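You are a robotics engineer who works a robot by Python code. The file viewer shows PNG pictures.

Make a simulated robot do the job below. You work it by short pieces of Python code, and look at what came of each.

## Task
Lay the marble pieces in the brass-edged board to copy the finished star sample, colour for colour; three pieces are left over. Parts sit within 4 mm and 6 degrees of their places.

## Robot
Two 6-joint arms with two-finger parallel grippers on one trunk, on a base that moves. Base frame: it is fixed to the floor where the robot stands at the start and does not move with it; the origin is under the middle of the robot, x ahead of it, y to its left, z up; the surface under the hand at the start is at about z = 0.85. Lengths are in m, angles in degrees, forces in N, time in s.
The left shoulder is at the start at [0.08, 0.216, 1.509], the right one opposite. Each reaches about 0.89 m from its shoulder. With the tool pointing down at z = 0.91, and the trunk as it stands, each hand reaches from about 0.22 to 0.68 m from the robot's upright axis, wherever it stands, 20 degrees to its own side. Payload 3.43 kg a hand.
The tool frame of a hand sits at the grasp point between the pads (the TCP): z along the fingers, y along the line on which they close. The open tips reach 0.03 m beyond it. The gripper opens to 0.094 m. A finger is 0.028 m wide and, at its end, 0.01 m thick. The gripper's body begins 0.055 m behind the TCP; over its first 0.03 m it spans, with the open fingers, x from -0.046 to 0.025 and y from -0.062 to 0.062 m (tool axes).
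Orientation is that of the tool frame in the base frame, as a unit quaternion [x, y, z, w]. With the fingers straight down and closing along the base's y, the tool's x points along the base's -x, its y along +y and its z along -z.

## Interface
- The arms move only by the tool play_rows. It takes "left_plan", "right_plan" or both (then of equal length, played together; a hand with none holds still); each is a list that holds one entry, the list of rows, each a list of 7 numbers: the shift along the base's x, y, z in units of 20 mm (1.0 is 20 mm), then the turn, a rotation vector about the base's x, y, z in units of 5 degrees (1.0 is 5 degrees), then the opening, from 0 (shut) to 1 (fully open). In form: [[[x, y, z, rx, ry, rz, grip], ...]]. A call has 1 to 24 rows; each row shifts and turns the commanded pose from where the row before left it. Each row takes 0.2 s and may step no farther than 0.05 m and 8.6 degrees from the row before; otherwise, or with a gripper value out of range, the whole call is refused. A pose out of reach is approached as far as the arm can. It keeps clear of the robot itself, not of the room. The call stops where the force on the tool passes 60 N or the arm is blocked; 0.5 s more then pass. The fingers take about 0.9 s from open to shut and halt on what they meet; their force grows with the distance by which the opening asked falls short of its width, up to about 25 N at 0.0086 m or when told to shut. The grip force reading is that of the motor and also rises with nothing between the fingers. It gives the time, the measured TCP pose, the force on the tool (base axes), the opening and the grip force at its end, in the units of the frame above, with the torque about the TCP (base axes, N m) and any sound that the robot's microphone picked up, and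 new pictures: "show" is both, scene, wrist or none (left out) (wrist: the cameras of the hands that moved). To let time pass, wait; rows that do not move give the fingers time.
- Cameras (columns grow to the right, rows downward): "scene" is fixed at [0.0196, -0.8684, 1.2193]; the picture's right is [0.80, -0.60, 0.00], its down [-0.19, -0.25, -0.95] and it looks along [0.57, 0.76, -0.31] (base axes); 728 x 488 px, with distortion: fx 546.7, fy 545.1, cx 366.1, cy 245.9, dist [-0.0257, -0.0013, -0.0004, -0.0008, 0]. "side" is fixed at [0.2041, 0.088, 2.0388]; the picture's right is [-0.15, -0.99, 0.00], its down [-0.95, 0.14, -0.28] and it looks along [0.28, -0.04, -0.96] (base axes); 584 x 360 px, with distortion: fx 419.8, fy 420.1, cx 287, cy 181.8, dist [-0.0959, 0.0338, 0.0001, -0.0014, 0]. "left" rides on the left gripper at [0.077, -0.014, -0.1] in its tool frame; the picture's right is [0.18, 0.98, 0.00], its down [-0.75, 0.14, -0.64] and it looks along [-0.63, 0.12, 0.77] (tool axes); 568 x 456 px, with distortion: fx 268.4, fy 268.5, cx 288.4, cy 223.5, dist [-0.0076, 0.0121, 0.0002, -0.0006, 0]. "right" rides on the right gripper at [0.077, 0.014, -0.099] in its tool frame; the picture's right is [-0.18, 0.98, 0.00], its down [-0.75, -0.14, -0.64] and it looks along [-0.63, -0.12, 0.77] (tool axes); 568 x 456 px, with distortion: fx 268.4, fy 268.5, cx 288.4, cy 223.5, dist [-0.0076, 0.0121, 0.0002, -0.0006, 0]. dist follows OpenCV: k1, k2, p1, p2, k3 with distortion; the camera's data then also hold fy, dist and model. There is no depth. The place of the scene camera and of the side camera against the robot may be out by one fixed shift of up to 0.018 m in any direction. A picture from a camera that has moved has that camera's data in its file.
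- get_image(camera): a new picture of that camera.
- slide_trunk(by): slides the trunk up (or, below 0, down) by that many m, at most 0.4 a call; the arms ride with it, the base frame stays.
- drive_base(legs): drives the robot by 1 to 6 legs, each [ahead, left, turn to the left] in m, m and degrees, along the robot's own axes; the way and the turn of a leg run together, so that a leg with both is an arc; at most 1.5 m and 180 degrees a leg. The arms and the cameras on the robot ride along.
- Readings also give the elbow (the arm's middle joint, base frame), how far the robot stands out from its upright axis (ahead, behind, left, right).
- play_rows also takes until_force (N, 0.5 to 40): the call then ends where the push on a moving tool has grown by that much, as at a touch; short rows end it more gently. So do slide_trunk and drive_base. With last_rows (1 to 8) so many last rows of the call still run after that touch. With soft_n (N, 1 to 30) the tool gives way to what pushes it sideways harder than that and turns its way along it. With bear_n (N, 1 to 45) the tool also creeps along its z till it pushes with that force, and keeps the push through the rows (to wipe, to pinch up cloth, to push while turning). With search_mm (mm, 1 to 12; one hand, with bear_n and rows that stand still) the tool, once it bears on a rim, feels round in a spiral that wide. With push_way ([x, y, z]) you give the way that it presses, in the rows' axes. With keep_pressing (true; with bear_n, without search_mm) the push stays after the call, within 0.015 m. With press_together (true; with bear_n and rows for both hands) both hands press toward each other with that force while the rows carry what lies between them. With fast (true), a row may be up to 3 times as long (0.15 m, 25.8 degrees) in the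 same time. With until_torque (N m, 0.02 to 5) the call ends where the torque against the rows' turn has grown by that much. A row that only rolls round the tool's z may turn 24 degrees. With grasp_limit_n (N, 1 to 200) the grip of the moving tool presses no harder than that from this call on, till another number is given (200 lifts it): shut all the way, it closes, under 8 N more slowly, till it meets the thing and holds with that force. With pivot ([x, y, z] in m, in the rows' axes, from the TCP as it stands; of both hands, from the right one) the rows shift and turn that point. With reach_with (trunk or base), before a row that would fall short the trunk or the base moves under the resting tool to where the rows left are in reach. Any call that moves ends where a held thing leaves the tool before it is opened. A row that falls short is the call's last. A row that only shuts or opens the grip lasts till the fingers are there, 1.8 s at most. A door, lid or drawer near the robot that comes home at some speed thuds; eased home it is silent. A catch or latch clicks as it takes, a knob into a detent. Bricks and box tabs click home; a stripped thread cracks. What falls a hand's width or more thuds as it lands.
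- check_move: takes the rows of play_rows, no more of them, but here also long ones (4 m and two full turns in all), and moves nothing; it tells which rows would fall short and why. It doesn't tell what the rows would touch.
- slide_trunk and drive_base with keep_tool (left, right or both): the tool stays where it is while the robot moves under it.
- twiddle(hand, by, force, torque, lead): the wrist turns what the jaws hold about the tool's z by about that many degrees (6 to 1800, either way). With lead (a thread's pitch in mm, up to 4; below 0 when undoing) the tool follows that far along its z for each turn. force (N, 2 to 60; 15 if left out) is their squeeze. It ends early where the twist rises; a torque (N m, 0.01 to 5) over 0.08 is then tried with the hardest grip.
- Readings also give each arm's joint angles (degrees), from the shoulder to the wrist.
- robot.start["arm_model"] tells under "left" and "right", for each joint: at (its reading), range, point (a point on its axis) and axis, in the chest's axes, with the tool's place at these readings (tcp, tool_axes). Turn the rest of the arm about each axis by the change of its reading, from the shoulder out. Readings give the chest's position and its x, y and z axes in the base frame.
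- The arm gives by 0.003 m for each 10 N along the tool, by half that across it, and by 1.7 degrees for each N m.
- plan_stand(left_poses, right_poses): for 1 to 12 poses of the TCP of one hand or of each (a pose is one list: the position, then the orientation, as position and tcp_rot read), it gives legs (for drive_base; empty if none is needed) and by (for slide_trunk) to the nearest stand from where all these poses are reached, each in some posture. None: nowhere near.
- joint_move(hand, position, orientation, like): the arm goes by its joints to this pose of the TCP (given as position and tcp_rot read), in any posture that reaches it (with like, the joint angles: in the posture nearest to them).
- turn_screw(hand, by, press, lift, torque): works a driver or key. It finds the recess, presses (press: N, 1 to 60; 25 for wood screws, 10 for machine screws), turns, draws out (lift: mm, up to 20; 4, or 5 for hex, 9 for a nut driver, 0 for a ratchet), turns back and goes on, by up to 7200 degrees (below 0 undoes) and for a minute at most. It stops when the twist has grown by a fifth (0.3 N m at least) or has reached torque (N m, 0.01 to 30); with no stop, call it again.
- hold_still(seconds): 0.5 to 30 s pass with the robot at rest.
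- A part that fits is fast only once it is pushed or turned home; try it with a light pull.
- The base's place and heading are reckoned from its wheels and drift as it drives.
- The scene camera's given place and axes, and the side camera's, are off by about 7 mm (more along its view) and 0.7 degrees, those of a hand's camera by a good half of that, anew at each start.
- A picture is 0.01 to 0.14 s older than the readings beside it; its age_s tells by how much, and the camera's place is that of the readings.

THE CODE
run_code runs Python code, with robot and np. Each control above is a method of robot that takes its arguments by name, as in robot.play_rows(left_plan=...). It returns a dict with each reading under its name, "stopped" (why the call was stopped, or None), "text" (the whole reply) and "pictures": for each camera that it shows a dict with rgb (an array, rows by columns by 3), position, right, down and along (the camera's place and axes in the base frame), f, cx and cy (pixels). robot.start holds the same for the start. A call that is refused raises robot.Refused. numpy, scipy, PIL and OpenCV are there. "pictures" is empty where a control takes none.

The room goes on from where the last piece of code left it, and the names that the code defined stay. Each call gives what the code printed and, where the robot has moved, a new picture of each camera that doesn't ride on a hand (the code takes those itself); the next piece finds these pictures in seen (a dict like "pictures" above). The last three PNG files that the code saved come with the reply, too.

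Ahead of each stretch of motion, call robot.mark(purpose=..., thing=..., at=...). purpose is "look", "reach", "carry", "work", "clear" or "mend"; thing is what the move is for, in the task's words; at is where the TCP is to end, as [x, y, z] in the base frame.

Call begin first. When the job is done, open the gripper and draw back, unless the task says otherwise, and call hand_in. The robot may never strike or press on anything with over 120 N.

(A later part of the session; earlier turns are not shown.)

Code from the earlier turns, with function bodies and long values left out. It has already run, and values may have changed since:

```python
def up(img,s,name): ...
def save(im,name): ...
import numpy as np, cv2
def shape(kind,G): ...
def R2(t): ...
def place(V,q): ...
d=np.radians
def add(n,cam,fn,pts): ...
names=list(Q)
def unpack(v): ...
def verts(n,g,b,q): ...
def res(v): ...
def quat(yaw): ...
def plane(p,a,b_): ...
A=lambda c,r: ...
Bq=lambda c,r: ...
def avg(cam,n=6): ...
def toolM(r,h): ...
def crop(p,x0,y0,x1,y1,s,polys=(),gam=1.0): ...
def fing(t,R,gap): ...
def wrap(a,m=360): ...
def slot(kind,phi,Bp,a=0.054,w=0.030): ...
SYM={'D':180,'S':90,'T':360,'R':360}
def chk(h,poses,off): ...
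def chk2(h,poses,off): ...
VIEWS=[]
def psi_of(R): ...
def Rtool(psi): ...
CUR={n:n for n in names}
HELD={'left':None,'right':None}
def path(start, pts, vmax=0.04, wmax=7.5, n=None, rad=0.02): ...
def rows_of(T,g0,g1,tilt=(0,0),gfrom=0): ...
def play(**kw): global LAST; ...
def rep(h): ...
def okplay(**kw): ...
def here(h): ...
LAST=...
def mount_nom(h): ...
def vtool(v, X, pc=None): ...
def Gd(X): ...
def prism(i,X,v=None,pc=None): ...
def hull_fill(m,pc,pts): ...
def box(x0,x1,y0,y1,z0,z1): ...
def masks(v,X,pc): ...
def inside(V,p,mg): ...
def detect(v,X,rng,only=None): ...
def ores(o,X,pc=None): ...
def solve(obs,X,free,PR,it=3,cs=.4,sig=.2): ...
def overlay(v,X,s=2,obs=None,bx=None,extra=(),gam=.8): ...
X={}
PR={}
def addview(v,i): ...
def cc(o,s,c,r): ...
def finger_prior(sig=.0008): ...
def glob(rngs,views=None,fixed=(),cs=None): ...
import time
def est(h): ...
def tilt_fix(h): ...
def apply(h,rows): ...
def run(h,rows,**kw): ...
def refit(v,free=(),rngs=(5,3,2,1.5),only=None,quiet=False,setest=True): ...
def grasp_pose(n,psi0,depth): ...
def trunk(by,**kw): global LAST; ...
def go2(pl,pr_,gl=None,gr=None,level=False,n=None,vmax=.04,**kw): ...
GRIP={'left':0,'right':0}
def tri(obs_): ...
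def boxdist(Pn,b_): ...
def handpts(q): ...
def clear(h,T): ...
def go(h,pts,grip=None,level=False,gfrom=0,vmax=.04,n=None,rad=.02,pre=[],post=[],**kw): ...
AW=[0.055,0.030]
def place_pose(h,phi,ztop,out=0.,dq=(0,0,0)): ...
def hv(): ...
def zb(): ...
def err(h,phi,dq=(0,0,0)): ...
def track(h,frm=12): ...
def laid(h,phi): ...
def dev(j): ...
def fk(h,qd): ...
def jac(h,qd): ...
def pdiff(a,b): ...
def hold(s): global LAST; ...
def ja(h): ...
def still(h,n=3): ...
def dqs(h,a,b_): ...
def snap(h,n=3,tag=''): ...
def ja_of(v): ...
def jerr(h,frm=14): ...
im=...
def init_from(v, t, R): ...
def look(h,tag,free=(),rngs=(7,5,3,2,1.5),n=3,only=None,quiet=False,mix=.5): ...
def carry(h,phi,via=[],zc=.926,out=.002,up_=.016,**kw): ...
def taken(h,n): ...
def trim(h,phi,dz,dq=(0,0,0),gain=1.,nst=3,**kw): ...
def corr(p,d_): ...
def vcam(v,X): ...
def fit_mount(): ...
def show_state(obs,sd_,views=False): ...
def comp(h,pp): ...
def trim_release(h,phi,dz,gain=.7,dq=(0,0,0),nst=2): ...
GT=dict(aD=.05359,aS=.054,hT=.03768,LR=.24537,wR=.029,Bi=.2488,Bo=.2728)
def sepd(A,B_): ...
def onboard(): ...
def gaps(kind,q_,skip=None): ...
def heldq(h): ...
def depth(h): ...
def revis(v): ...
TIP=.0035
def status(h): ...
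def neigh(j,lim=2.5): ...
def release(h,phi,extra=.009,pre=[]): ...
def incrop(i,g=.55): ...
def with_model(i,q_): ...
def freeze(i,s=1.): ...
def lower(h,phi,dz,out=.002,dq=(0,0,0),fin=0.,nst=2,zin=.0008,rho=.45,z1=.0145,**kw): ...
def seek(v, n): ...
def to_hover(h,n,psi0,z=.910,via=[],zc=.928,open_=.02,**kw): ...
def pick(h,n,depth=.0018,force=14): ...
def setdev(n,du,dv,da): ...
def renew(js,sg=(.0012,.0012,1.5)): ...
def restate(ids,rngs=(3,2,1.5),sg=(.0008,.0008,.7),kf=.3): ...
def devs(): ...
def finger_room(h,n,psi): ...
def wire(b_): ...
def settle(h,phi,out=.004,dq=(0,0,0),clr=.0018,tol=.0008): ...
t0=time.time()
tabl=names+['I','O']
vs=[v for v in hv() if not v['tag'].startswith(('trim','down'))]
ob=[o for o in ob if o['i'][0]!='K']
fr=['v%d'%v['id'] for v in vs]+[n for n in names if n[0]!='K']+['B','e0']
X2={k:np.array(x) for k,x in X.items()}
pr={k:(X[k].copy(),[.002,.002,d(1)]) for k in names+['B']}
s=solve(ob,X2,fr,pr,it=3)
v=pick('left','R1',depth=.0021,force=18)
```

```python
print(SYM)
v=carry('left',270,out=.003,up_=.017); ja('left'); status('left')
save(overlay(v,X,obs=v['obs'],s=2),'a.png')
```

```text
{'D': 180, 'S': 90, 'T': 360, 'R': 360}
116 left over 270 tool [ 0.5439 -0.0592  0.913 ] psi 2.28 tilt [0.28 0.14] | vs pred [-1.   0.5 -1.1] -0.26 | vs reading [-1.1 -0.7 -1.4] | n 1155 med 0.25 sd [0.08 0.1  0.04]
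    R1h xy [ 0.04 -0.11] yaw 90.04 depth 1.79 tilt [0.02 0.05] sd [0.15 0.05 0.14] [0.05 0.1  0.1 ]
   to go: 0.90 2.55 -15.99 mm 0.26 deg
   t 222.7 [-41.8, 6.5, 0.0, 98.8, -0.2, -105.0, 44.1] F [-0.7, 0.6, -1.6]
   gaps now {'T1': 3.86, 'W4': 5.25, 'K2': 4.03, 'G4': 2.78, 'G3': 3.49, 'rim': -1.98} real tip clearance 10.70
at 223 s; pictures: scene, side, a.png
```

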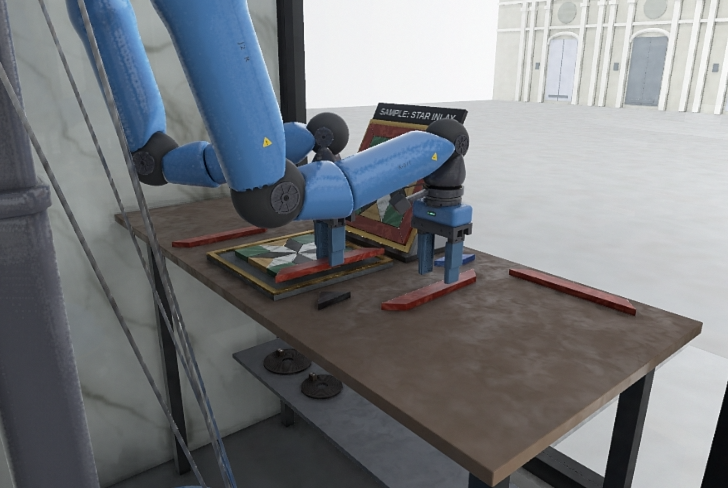

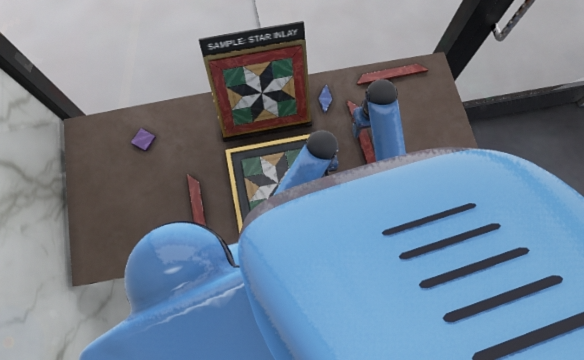

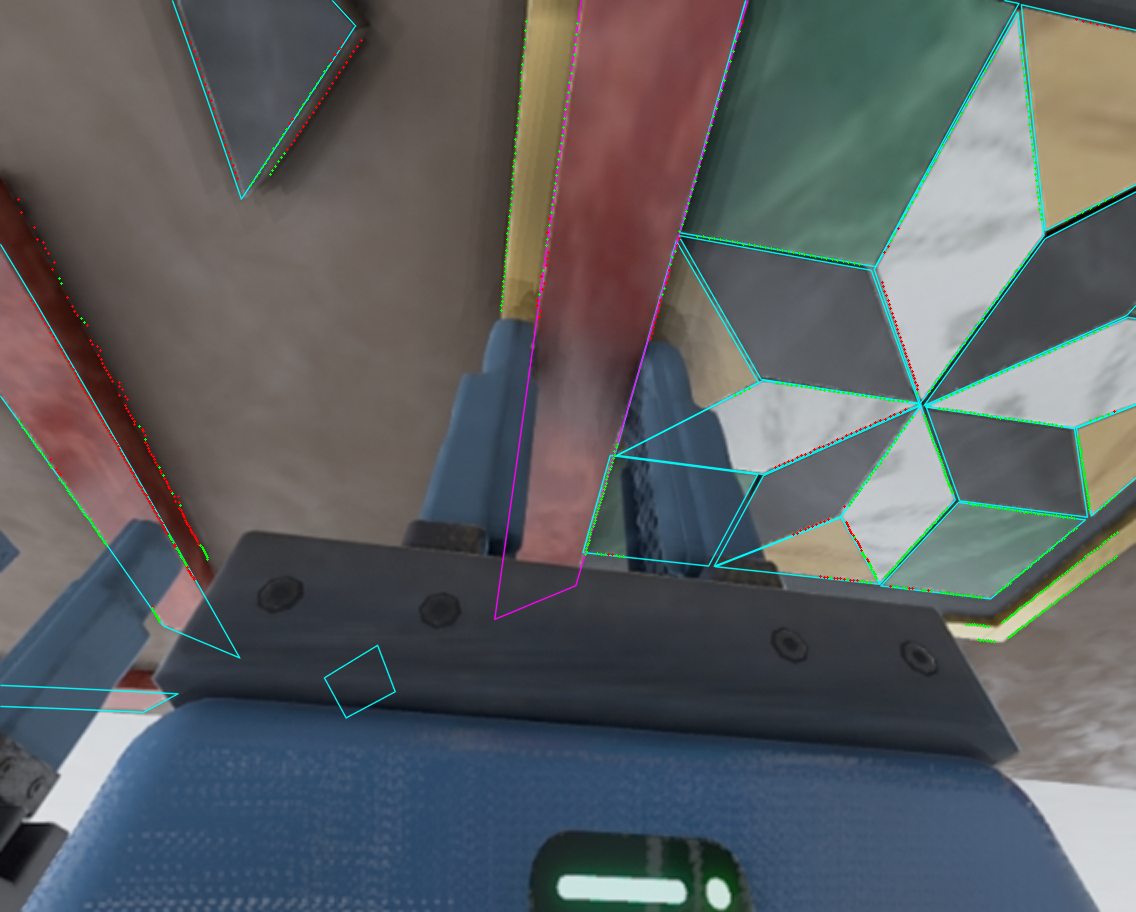

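```python
def inw(phi,m,along=0.):
    ph=np.radians(phi)+X['B'][2]; return np.r_[-m*np.array([np.cos(ph),np.sin(ph)])+along*np.array([-np.sin(ph),np.cos(ph)]),0]
def rimgaps(h,phi):
    q_=heldq(h); A=(place(shape('R',GT),q_)-X['B'][:2])@R2(X['B'][2]+np.radians(phi)); o=np.argsort(-A[:,0])[:2]; o=o[np.argsort(A[o,1])]
    print('   outer corners: to rim',((GT['Bi']/2-A[o,0])*1000).round(2),'ends to rim',((GT['Bi']/2-np.abs(A[o,1]))*1000).round(2))
h='left'
e=lower(h,270,depth(h)+TIP+.0018,out=.0025,dq=inw(270,.0003),until_force=5); status(h); rimgaps(h,270); print(LAST['stopped'])
v=VIEWS[-1]; save(overlay(v,X,obs=v['obs'],s=2),'a.png')
```

```text
comp [-0.46  0.2   0.    0.  ]
117 left down 270 tool [ 0.5454 -0.0566  0.9037] psi 2.86 tilt [0.13 0.19] | vs pred [ 1.1 -0.5 -0.4] 0.32 | vs reading [-1.  -0.5 -1.2] | n 1033 med 0.22 sd [0.07 0.1  0.04]
    R1h xy [ 0.04 -0.12] yaw 90.03 depth 1.77 tilt [0.02 0.04] sd [0.15 0.05 0.14] [0.05 0.1  0.1 ]
   to go: -0.63 0.26 -6.64 mm -0.32 deg
   cmd dq [ 0.37 -0.44 -1.07  0.    1.5  -0.11] excess [ 0.09  0.25 -0.38  0.06 -0.    0.25]
   t 224.5 [-41.3, 6.2, 0.0, 97.4, -0.2, -103.5, 44.2] F [-0.4, 0.9, -1.2]
   gaps now {'T1': 1.34, 'W4': 2.32, 'K2': 1.87, 'G4': -0.38, 'G3': 1.88, 'rim': 0.43} real tip clearance 1.37
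   outer corners: to rim [0.43 1.8 ] ends to rim [2.49 0.94]
None
at 225 s; pictures: scene, side, a.png
```

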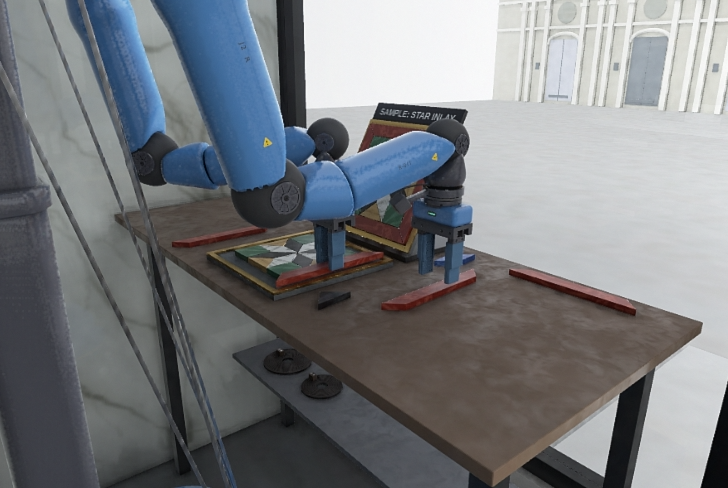

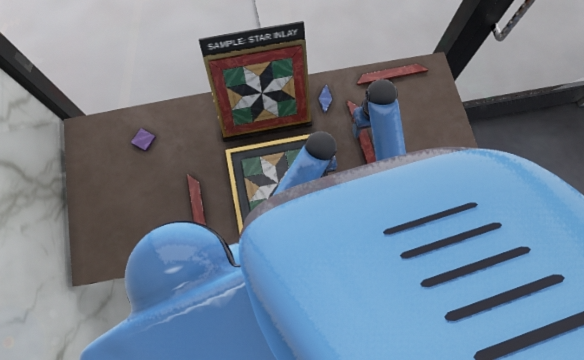

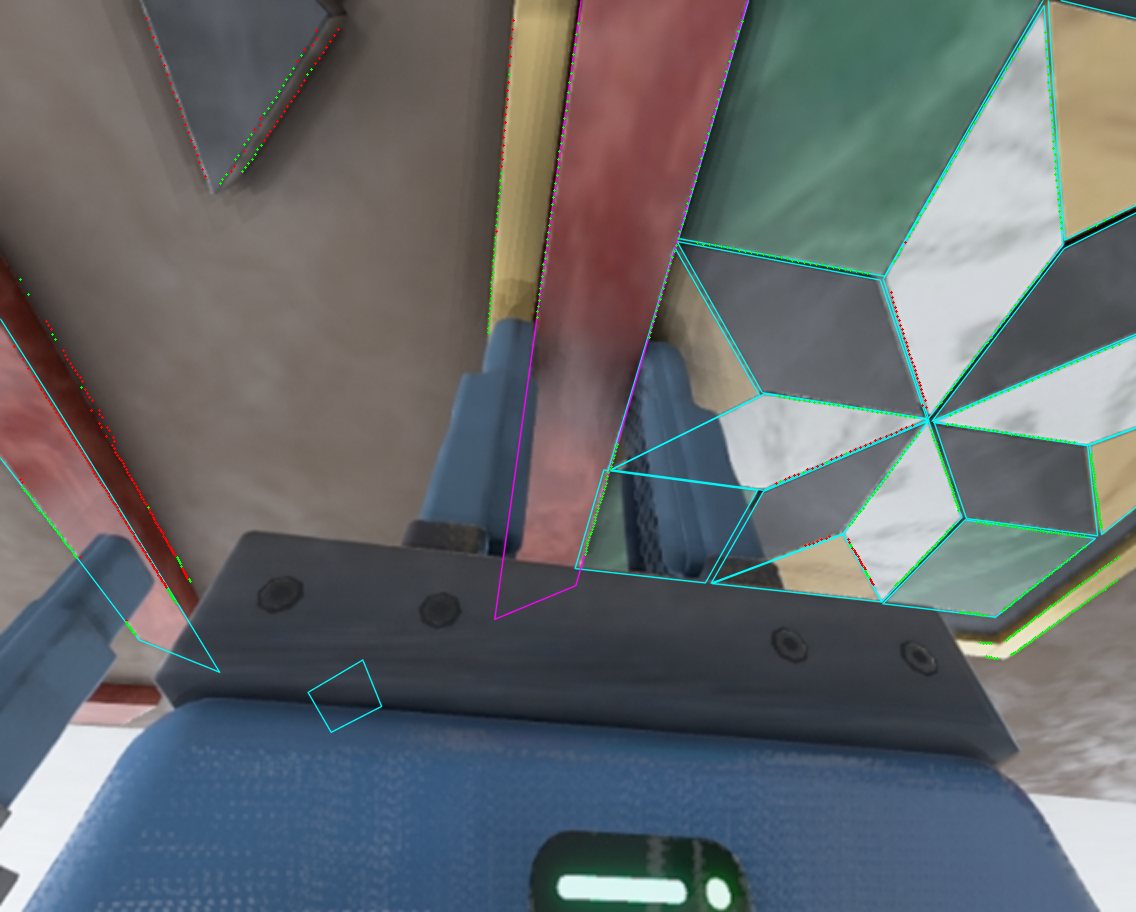

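```python
e=trim(h,270,depth(h)+TIP+.0014,dq=inw(270,.0006),gain=.5,nst=2); status(h); rimgaps(h,270)
v=VIEWS[-1]; save(overlay(v,X,obs=v['obs'],s=2),'a.png')
```

```text
118 left trim 270 tool [ 0.5456 -0.0566  0.9036] psi 2.32 tilt [0.12 0.22] | vs pred [ 0.5 -0.3 -0.1] -0.38 | vs reading [-1.1 -0.4 -1.3] | n 1040 med 0.22 sd [0.07 0.09 0.04]
    R1h xy [ 0.04 -0.13] yaw 90.04 depth 1.76 tilt [0.02 0.05] sd [0.15 0.05 0.14] [0.05 0.1  0.1 ]
   to go: -0.87 0.62 -6.55 mm 0.21 deg
   cmd dq [-0.   -0.07  0.09  0.   -0.02 -0.16] excess [ 0.01  0.12 -0.16 -0.01  0.01 -0.39]
   t 225.4 [-41.3, 6.3, 0.0, 97.4, -0.2, -103.5, 43.7] F [-0.2, -0.5, -1.7]
   gaps now {'T1': 1.39, 'W4': 2.72, 'K2': 1.56, 'G4': 0.26, 'G3': 1.07, 'rim': 0.6} real tip clearance 1.28
   outer corners: to rim [1.52 0.6 ] ends to rim [2.57 0.86]
at 225 s; pictures: scene, side, a.png
```

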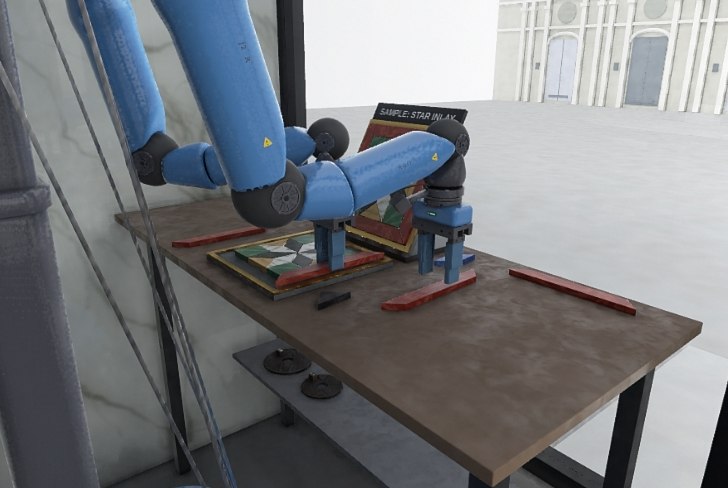

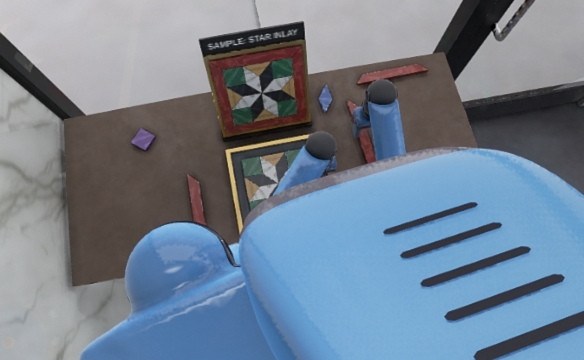

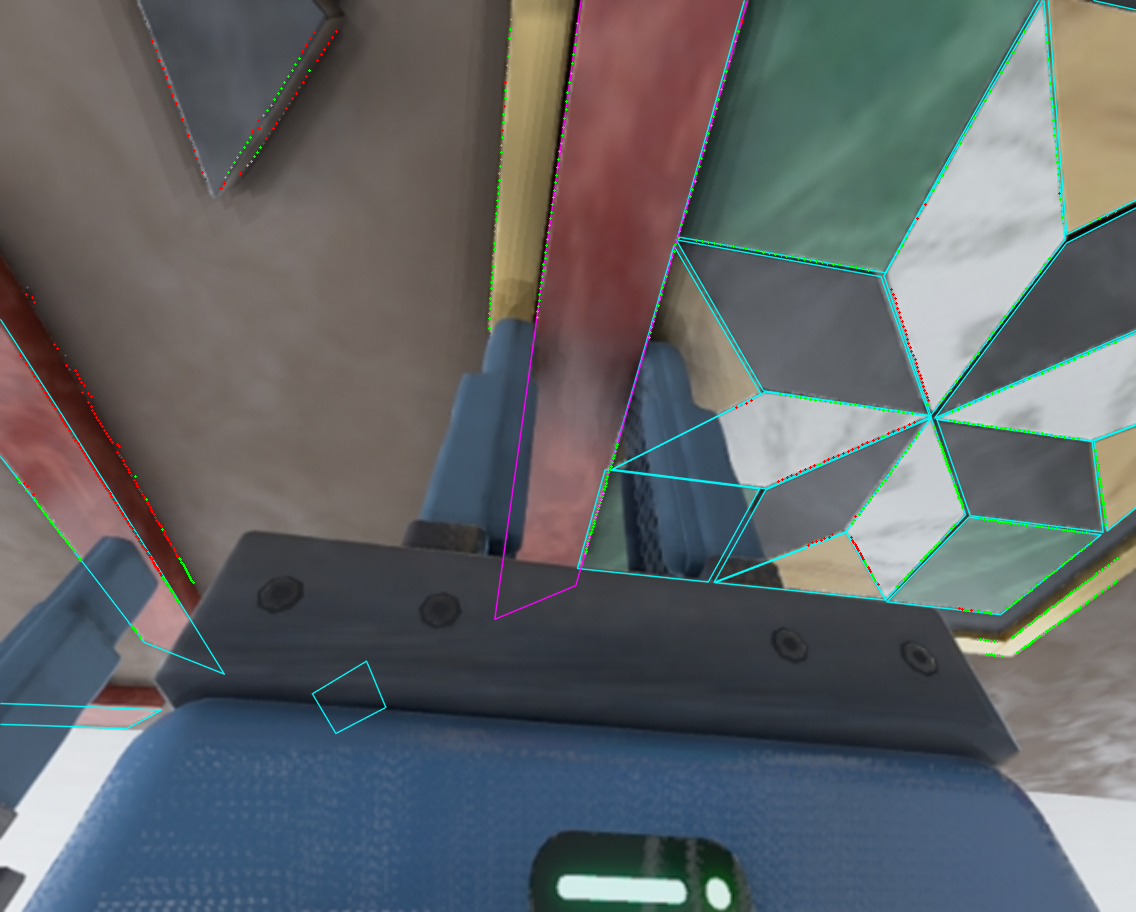

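```python
a=len(VIEWS)-1
go(h,[est(h)+[-.0004,.0007,0,0]],n=1,post=still(h,2))
v=look(h,'trim 270',[HELD[h]]); err(h,270); dqs(h,a,v['id']); ja(h); status(h); rimgaps(h,270)
save(overlay(v,X,obs=v['obs'],s=2),'a.png')
```

```text
119 left trim 270 tool [ 0.5451 -0.0561  0.9038] psi 2.35 tilt [0.1 0.2] | vs pred [-0.1 -0.2  0.2] 0.03 | vs reading [-1.1 -0.5 -1.2] | n 1029 med 0.23 sd [0.07 0.09 0.04]
    R1h xy [ 0.04 -0.14] yaw 90.04 depth 1.76 tilt [0.02 0.05] sd [0.15 0.05 0.14] [0.05 0.1  0.1 ]
   to go: -0.37 -0.51 -6.72 mm 0.18 deg
   cmd dq [ 0.04 -0.12  0.15  0.   -0.03 -0.04] excess [-0.01  0.01  0.02  0.03 -0.03  0.05]
   t 226.1 [-41.3, 6.1, 0.0, 97.6, -0.2, -103.6, 43.7] F [0.1, 0.3, -0.9]
   gaps now {'T1': 0.87, 'W4': 2.17, 'K2': 1.05, 'G4': -0.3, 'G3': 0.57, 'rim': 1.2} real tip clearance 1.46
   outer corners: to rim [1.99 1.2 ] ends to rim [2.11 1.32]
at 226 s; pictures: scene, side, a.png
```

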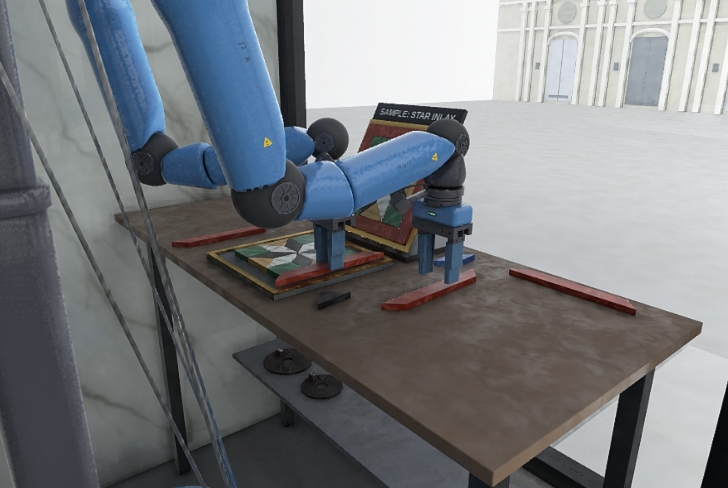

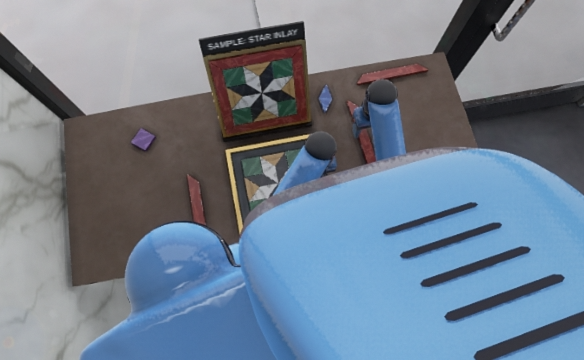

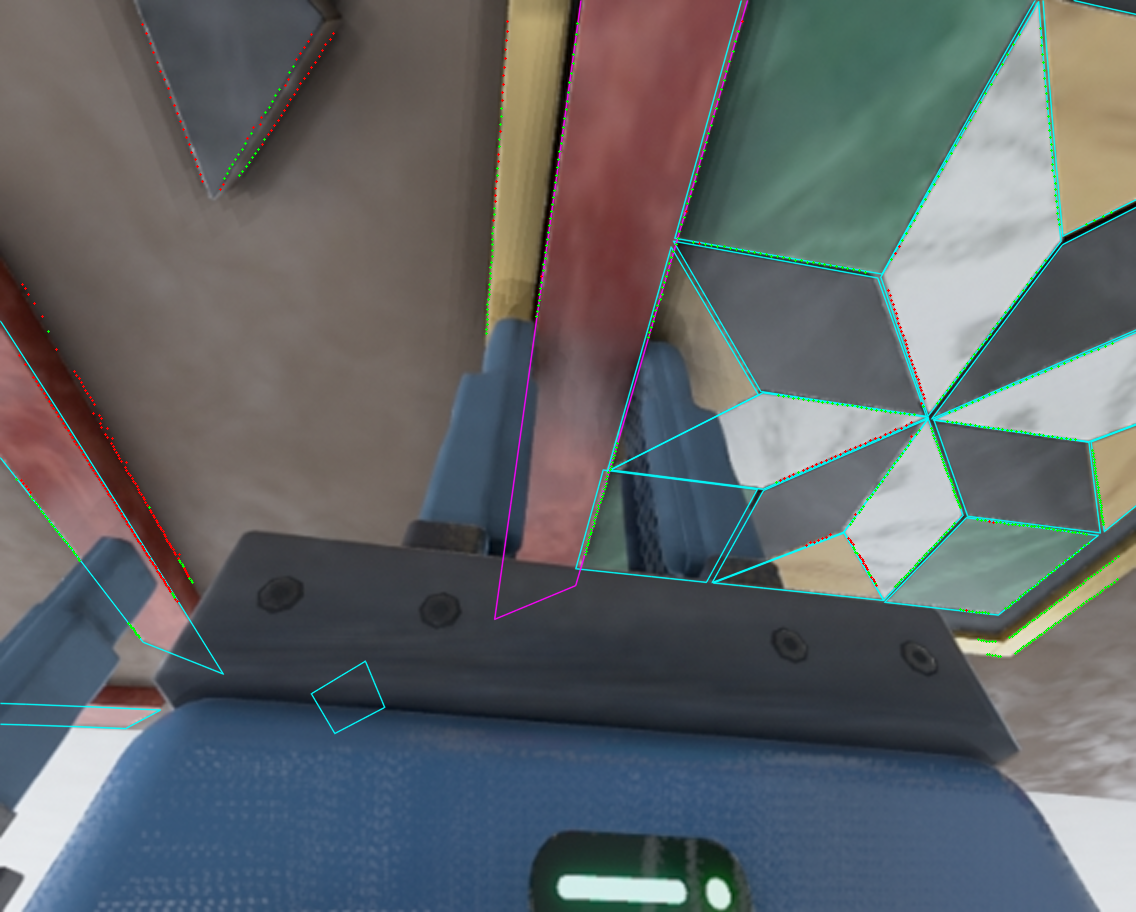

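```python
v=release(h,270); devs(); ja(h)
save(overlay(v,X,obs=v['obs'],s=2),'a.png')
sc=avg('scene'); save(crop(sc,200,220,420,320,6),'b.png')
```

```text
by hand [ 0.26  0.95 -0.14]
120 left let go R1b tool [ 0.5449 -0.0557  0.9042] psi 2.40 tilt [0.05 0.18] | vs pred [-0.2  0.4  0.5] 0.05 | vs reading [-1.6 -0.1  0.1] | n 1003 med 0.22 sd [0.07 0.1  0.04]
after [ 0.26  1.23 -0.29]
W2@22 (-0.8,-0.2) 0.3°; K3@67 (-0.2,1.1) 0.2°; W1@112 (0.6,0.6) 0.4°; K1@157 (1.1,0.3) 0.6°; W3@202 (0.5,0.1) -0.3°; K2@247 (0.1,0.1) -0.0°; W4@292 (-0.3,0.2) 0.3°; K4@337 (-0.7,0.6) 0.2°; G1@45 (-0.0,0.7) -0.5°; G2@135 (0.1,0.1) -0.2°; G3@225 (0.2,0.7) 0.2°; G4@315 (-1.0,-0.8) 0.1°; T3@0 (-1.2,0.6) 0.2°; T4@90 (-0.3,0.8) 1.0°; T2@180 (0.2,-0.6) -0.5°; T1@270 (0.9,1.1) 0.4°; R1@270 (0.3,1.2) -0.3°
   t 226.9 [-41.3, 6.1, 0.0, 97.7, -0.2, -103.6, 43.6] F [-0.4, -0.5, -0.4]
at 227 s; pictures: scene, side, a.png, b.png
```

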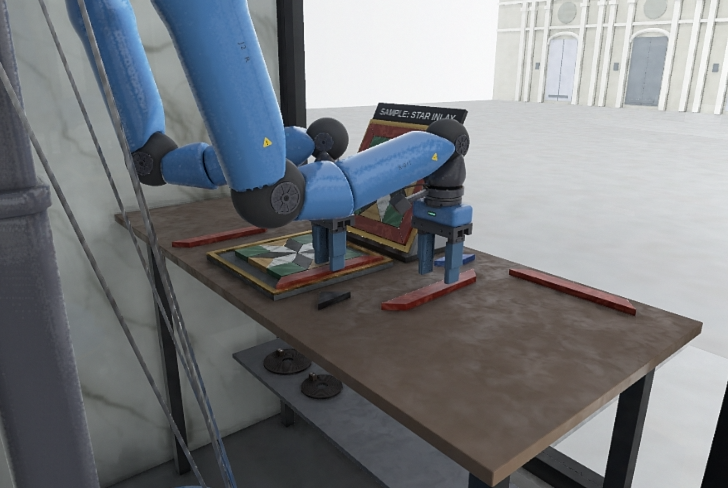

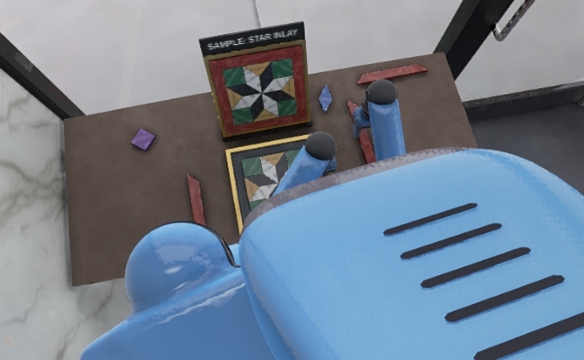

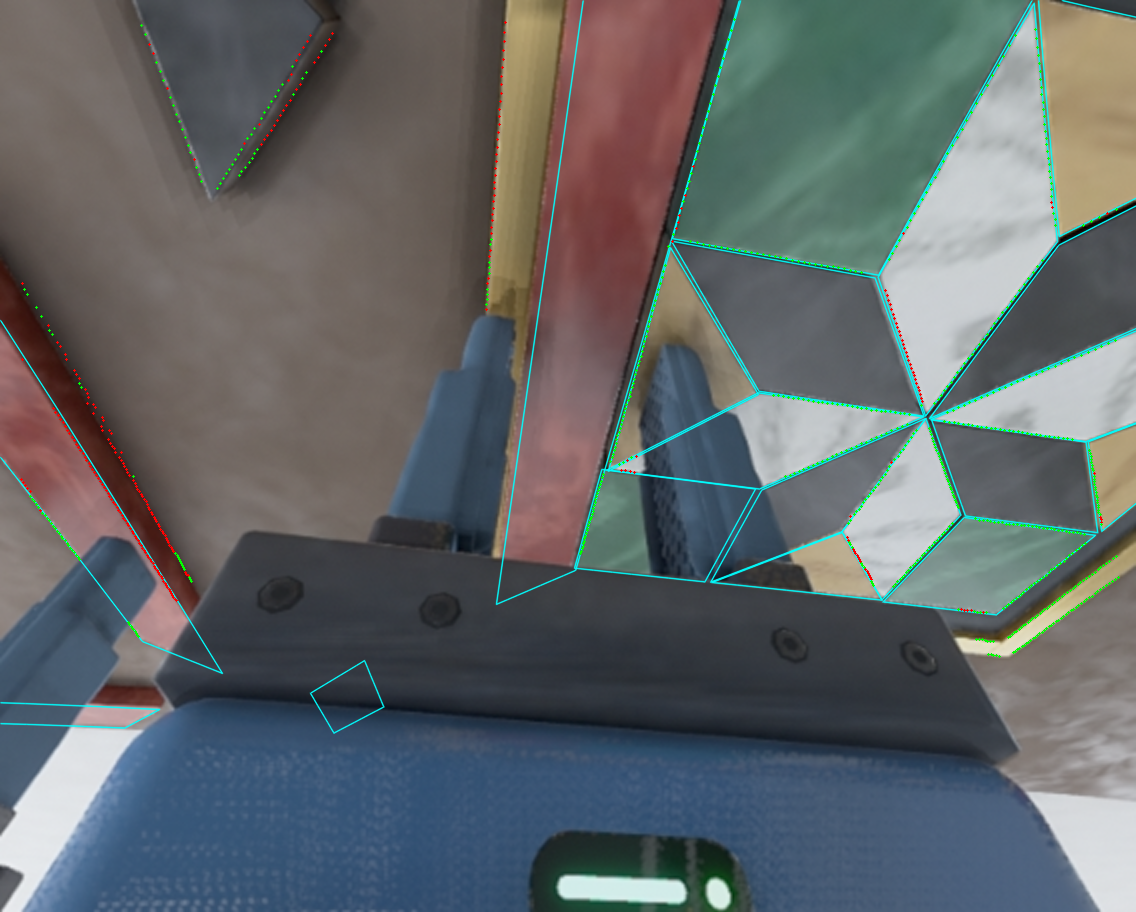

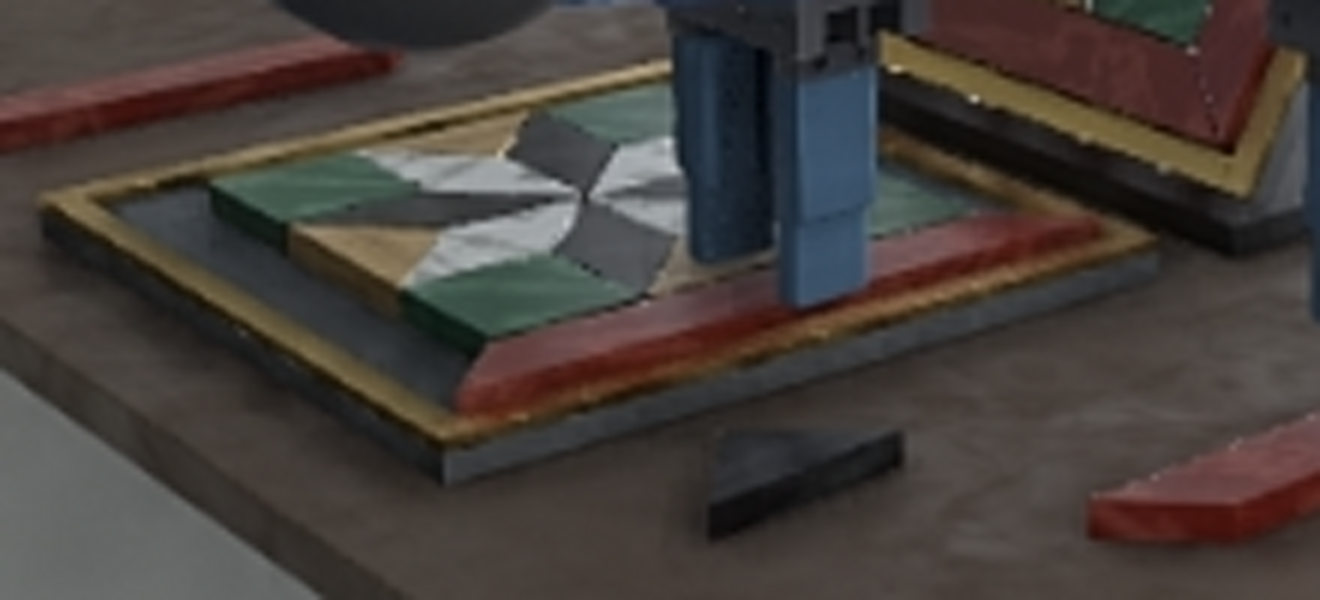

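```python
v=VIEWS[120]; v0=VIEWS[119]
print(v.keys())
im=np.hstack([crop(v0,230,0,390,290,4),crop(v,230,0,390,290,4)]); save(im,'a.png')
for r_ in (10,60,110,150):
    for vv in (v0,v):
        print(vv['id'],r_,' '.join('%d:%d,%d,%d'%(c_,*vv['rgb'][r_-2:r_+3,c_].mean(0)) for c_ in range(int(274-r_*.125),int(294-r_*.125))))
save(crop(sc,255,262,345,302,14),'b.png')
```

```text
dict_keys(['cam', 'p', 'epoch', 't', 'R', 'gap', 'tag', 'vis', 'held', 'd', 'ja', 'log', 'id', 'dr', 'pred', 'p0', 'f', 'obs'])
Traceback (most recent call last):
  File "code79", line 3, in <module>
    im=np.hstack([crop(v0,230,0,390,290,4),crop(v,230,0,390,290,4)]); save(im,'a.png')
                  ~~~~^^^^^^^^^^^^^^^^^^^^
  File "code7", line 8, in crop
    im=p['rgb'][y0:y1,x0:x1].astype(np.float32)/255
       ~^^^^^^^
KeyError: 'rgb'
at 227 s; pictures: none, as the robot has not moved
```

```python
p=v['p']; p0=v0['p']
im=np.hstack([crop(p0,230,0,390,290,4),crop(p,230,0,390,290,4)]); save(im,'a.png')
for r_ in (10,80,150):
    for vv in (v0,v):
        print(vv['id'],r_,' '.join('%d:%d,%d,%d'%(c_,*vv['p']['rgb'][r_-1:r_+2,c_].mean(0)) for c_ in range(int(274-r_*.125),int(294-r_*.125))))
save(crop(sc,255,262,345,302,14),'b.png')
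```

```text
119 10 272:161,140,90 273:157,137,87 274:150,130,82 275:148,128,81 276:147,128,81 277:143,125,79 278:136,118,73 279:133,115,72 280:132,115,74 281:117,102,66 282:83,70,41 283:70,61,42 284:33,28,18 285:8,6,3 286:7,7,6 287:9,5,4 288:27,12,11 289:83,48,45 290:134,80,77 291:134,72,70
120 10 272:141,122,77 273:139,121,76 274:137,119,74 275:134,117,73 276:132,116,72 277:130,114,71 278:129,111,71 279:124,108,70 280:94,76,45 281:74,50,26 282:95,59,45 283:126,78,71 284:132,78,75 285:131,75,75 286:129,74,74 287:126,71,72 288:124,70,70 289:121,67,68 290:120,66,66 291:119,64,65
119 80 264:116,100,61 265:117,101,62 266:118,102,64 267:116,101,64 268:104,89,54 269:100,85,52 270:98,84,51 271:96,82,50 272:95,80,49 273:89,75,46 274:85,74,50 275:44,36,22 276:10,6,0 277:7,2,0 278:27,13,12 279:80,50,49 280:126,81,79 281:115,63,62 282:108,55,54 283:107,55,55
120 80 264:106,91,56 265:104,90,56 266:104,90,55 267:100,86,53 268:98,85,52 269:98,85,52 270:97,83,51 271:93,77,48 272:74,54,30 273:86,57,38 274:110,68,57 275:110,60,55 276:110,57,55 277:110,57,55 278:112,58,56 279:113,58,56 280:115,58,56 281:115,59,56 282:117,60,57 283:117,60,58
119 150 255:117,98,56 256:117,98,57 257:115,96,57 258:102,84,48 259:96,78,44 260:89,73,40 261:84,68,36 262:82,66,37 263:81,65,36 264:76,62,33 265:69,56,32 266:39,30,14 267:13,6,0 268:15,4,1 269:46,25,24 270:80,48,47 271:86,48,48 272:86,46,46 273:85,46,46 274:85,46,46
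120 150 255:74,58,30 256:74,58,29 257:81,63,32 258:94,76,44 259:91,73,40 260:90,73,40 261:89,73,40 262:84,67,36 263:74,56,28 264:81,57,35 265:96,63,48 266:93,54,48 267:88,49,48 268:87,49,49 269:87,49,51 270:88,51,52 271:92,54,56 272:94,57,58 273:94,57,58 274:95,57,58
at 227 s; pictures: a.png, b.png
```

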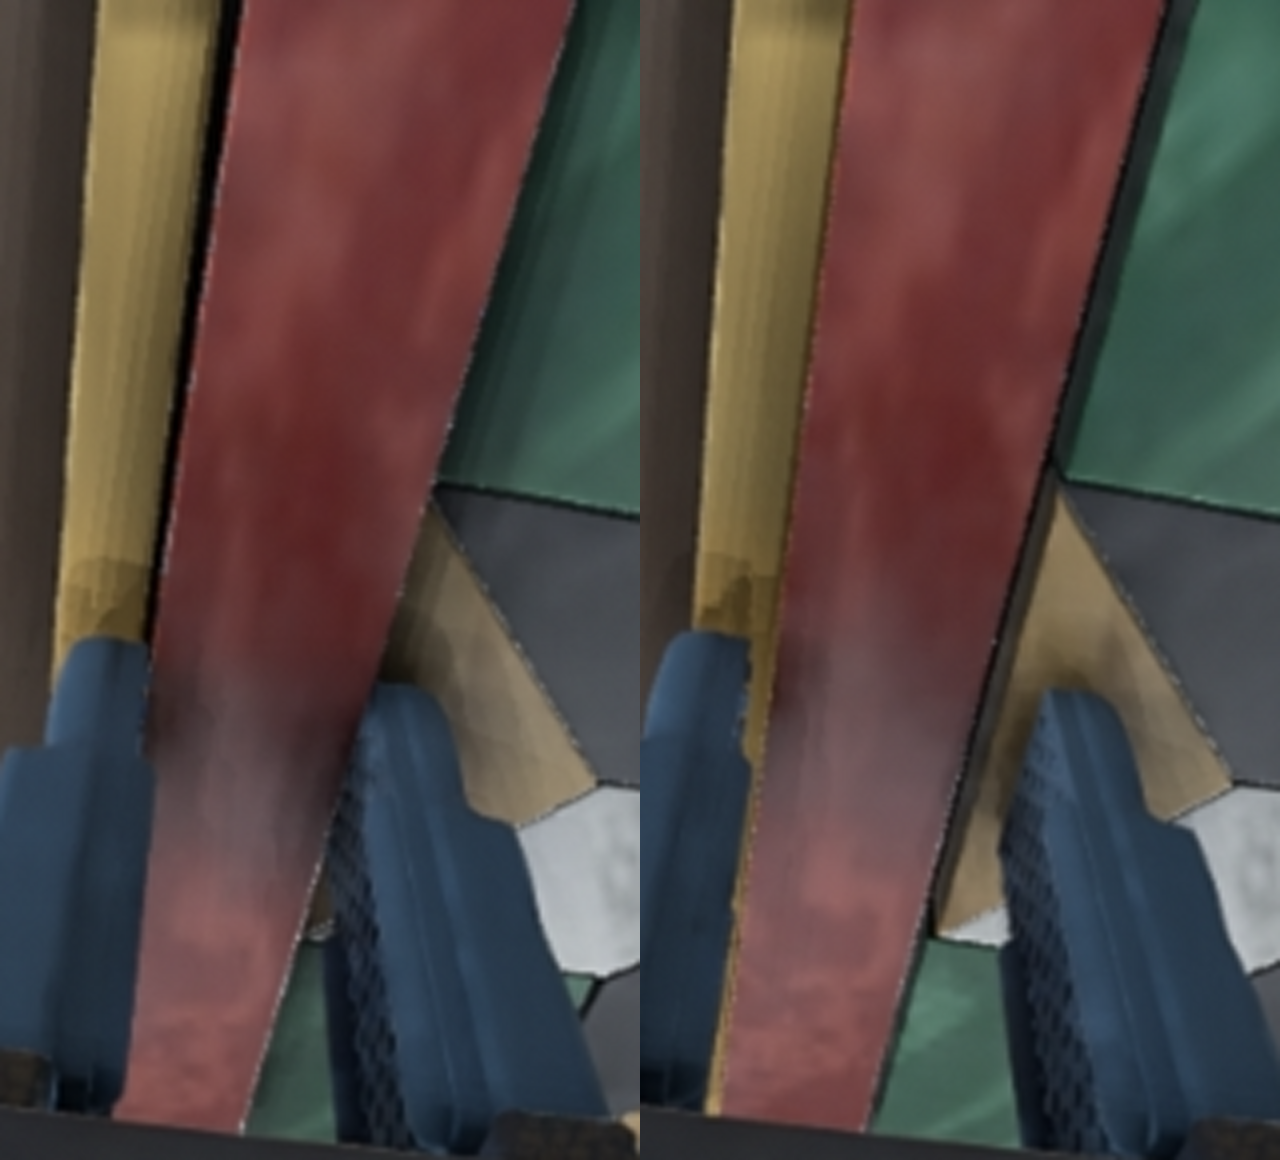

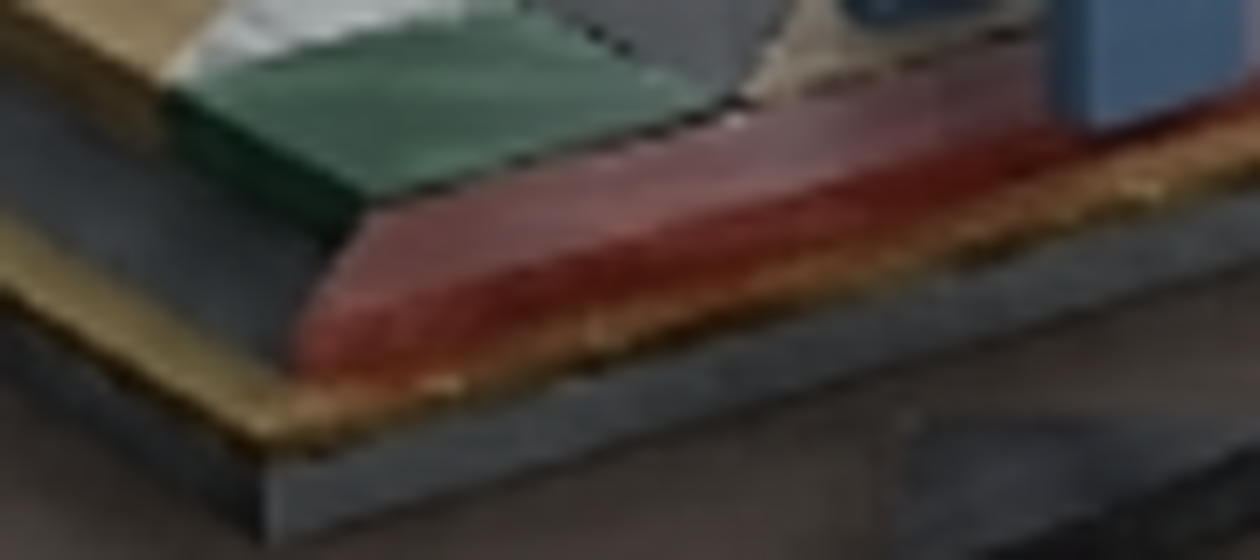

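```python
pc=dict(vcam(VIEWS[10],X)); pc['rgb']=sc['rgb']
G_=Gd(X); zf=zb()-G_['th']
def P3(xy,z): return np.c_[xy,np.broadcast_to(z,len(xy))]
def strip3(phi,rin,tilt=0.,along=0.):
    # inner bottom edge on floor at radius rin; returns top,bottom polygons
    L=GT['LR']/2; w=GT['wR']; th=G_['th']; a=d(tilt)
    loc=np.array([[0,-(L-w)],[w,-L],[w,L],[0,L-w]]); out=[]
    for hh in (th,0):
        r=rin+loc[:,0]*np.cos(a)-hh*np.sin(a); z=zf+loc[:,0]*np.sin(a)+hh*np.cos(a)
        out.append(P3(np.c_[r,loc[:,1]+along]@R2(X['B'][2]+d(phi)).T+X['B'][:2],z))
    return out
base=[(P3(place(shape('O',GT),X['B']),G_['zr']),(0,255,255)),(P3(place(shape('I',GT),X['B']),G_['zr']),(0,255,255)),(P3(place(shape('S',GT),X[CUR['G3']]),zb()),(0,255,255)),(P3(place(shape('S',GT),X[CUR['G3']]),zf),(0,120,255))]
ims=[]
for t_,rin in((0,.0954),(8.7,.0964)):
    T_,B_=strip3(270,rin,t_); ims.append(crop(pc,255,262,345,302,14,base+[(T_,(255,255,0)),(B_,(255,0,255))],gam=.7))
save(np.vstack(ims),'a.png')
ims=[]
for t_,rin in((0,.0954),(8.7,.0964)):
    T_,B_=strip3(270,rin,t_); ims.append(crop(pc,335,240,400,275,18,base+[(T_,(255,255,0)),(B_,(255,0,255))],gam=.7))
save(np.vstack(ims),'b.png')
ph=dict(vcam(v,X)); ph['rgb']=v['p']['rgb']; ims=[]
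for t_,rin in((0,.0954),(8.7,.0964)):
    T_,B_=strip3(270,rin,t_); ims.append(crop(ph,240,0,380,290,4,base[:3]+[(T_,(255,255,0)),(B_,(255,0,255))],gam=.7))
save(np.hstack(ims),'c.png')
```

```text
at 227 s; pictures: a.png, b.png, c.png
```

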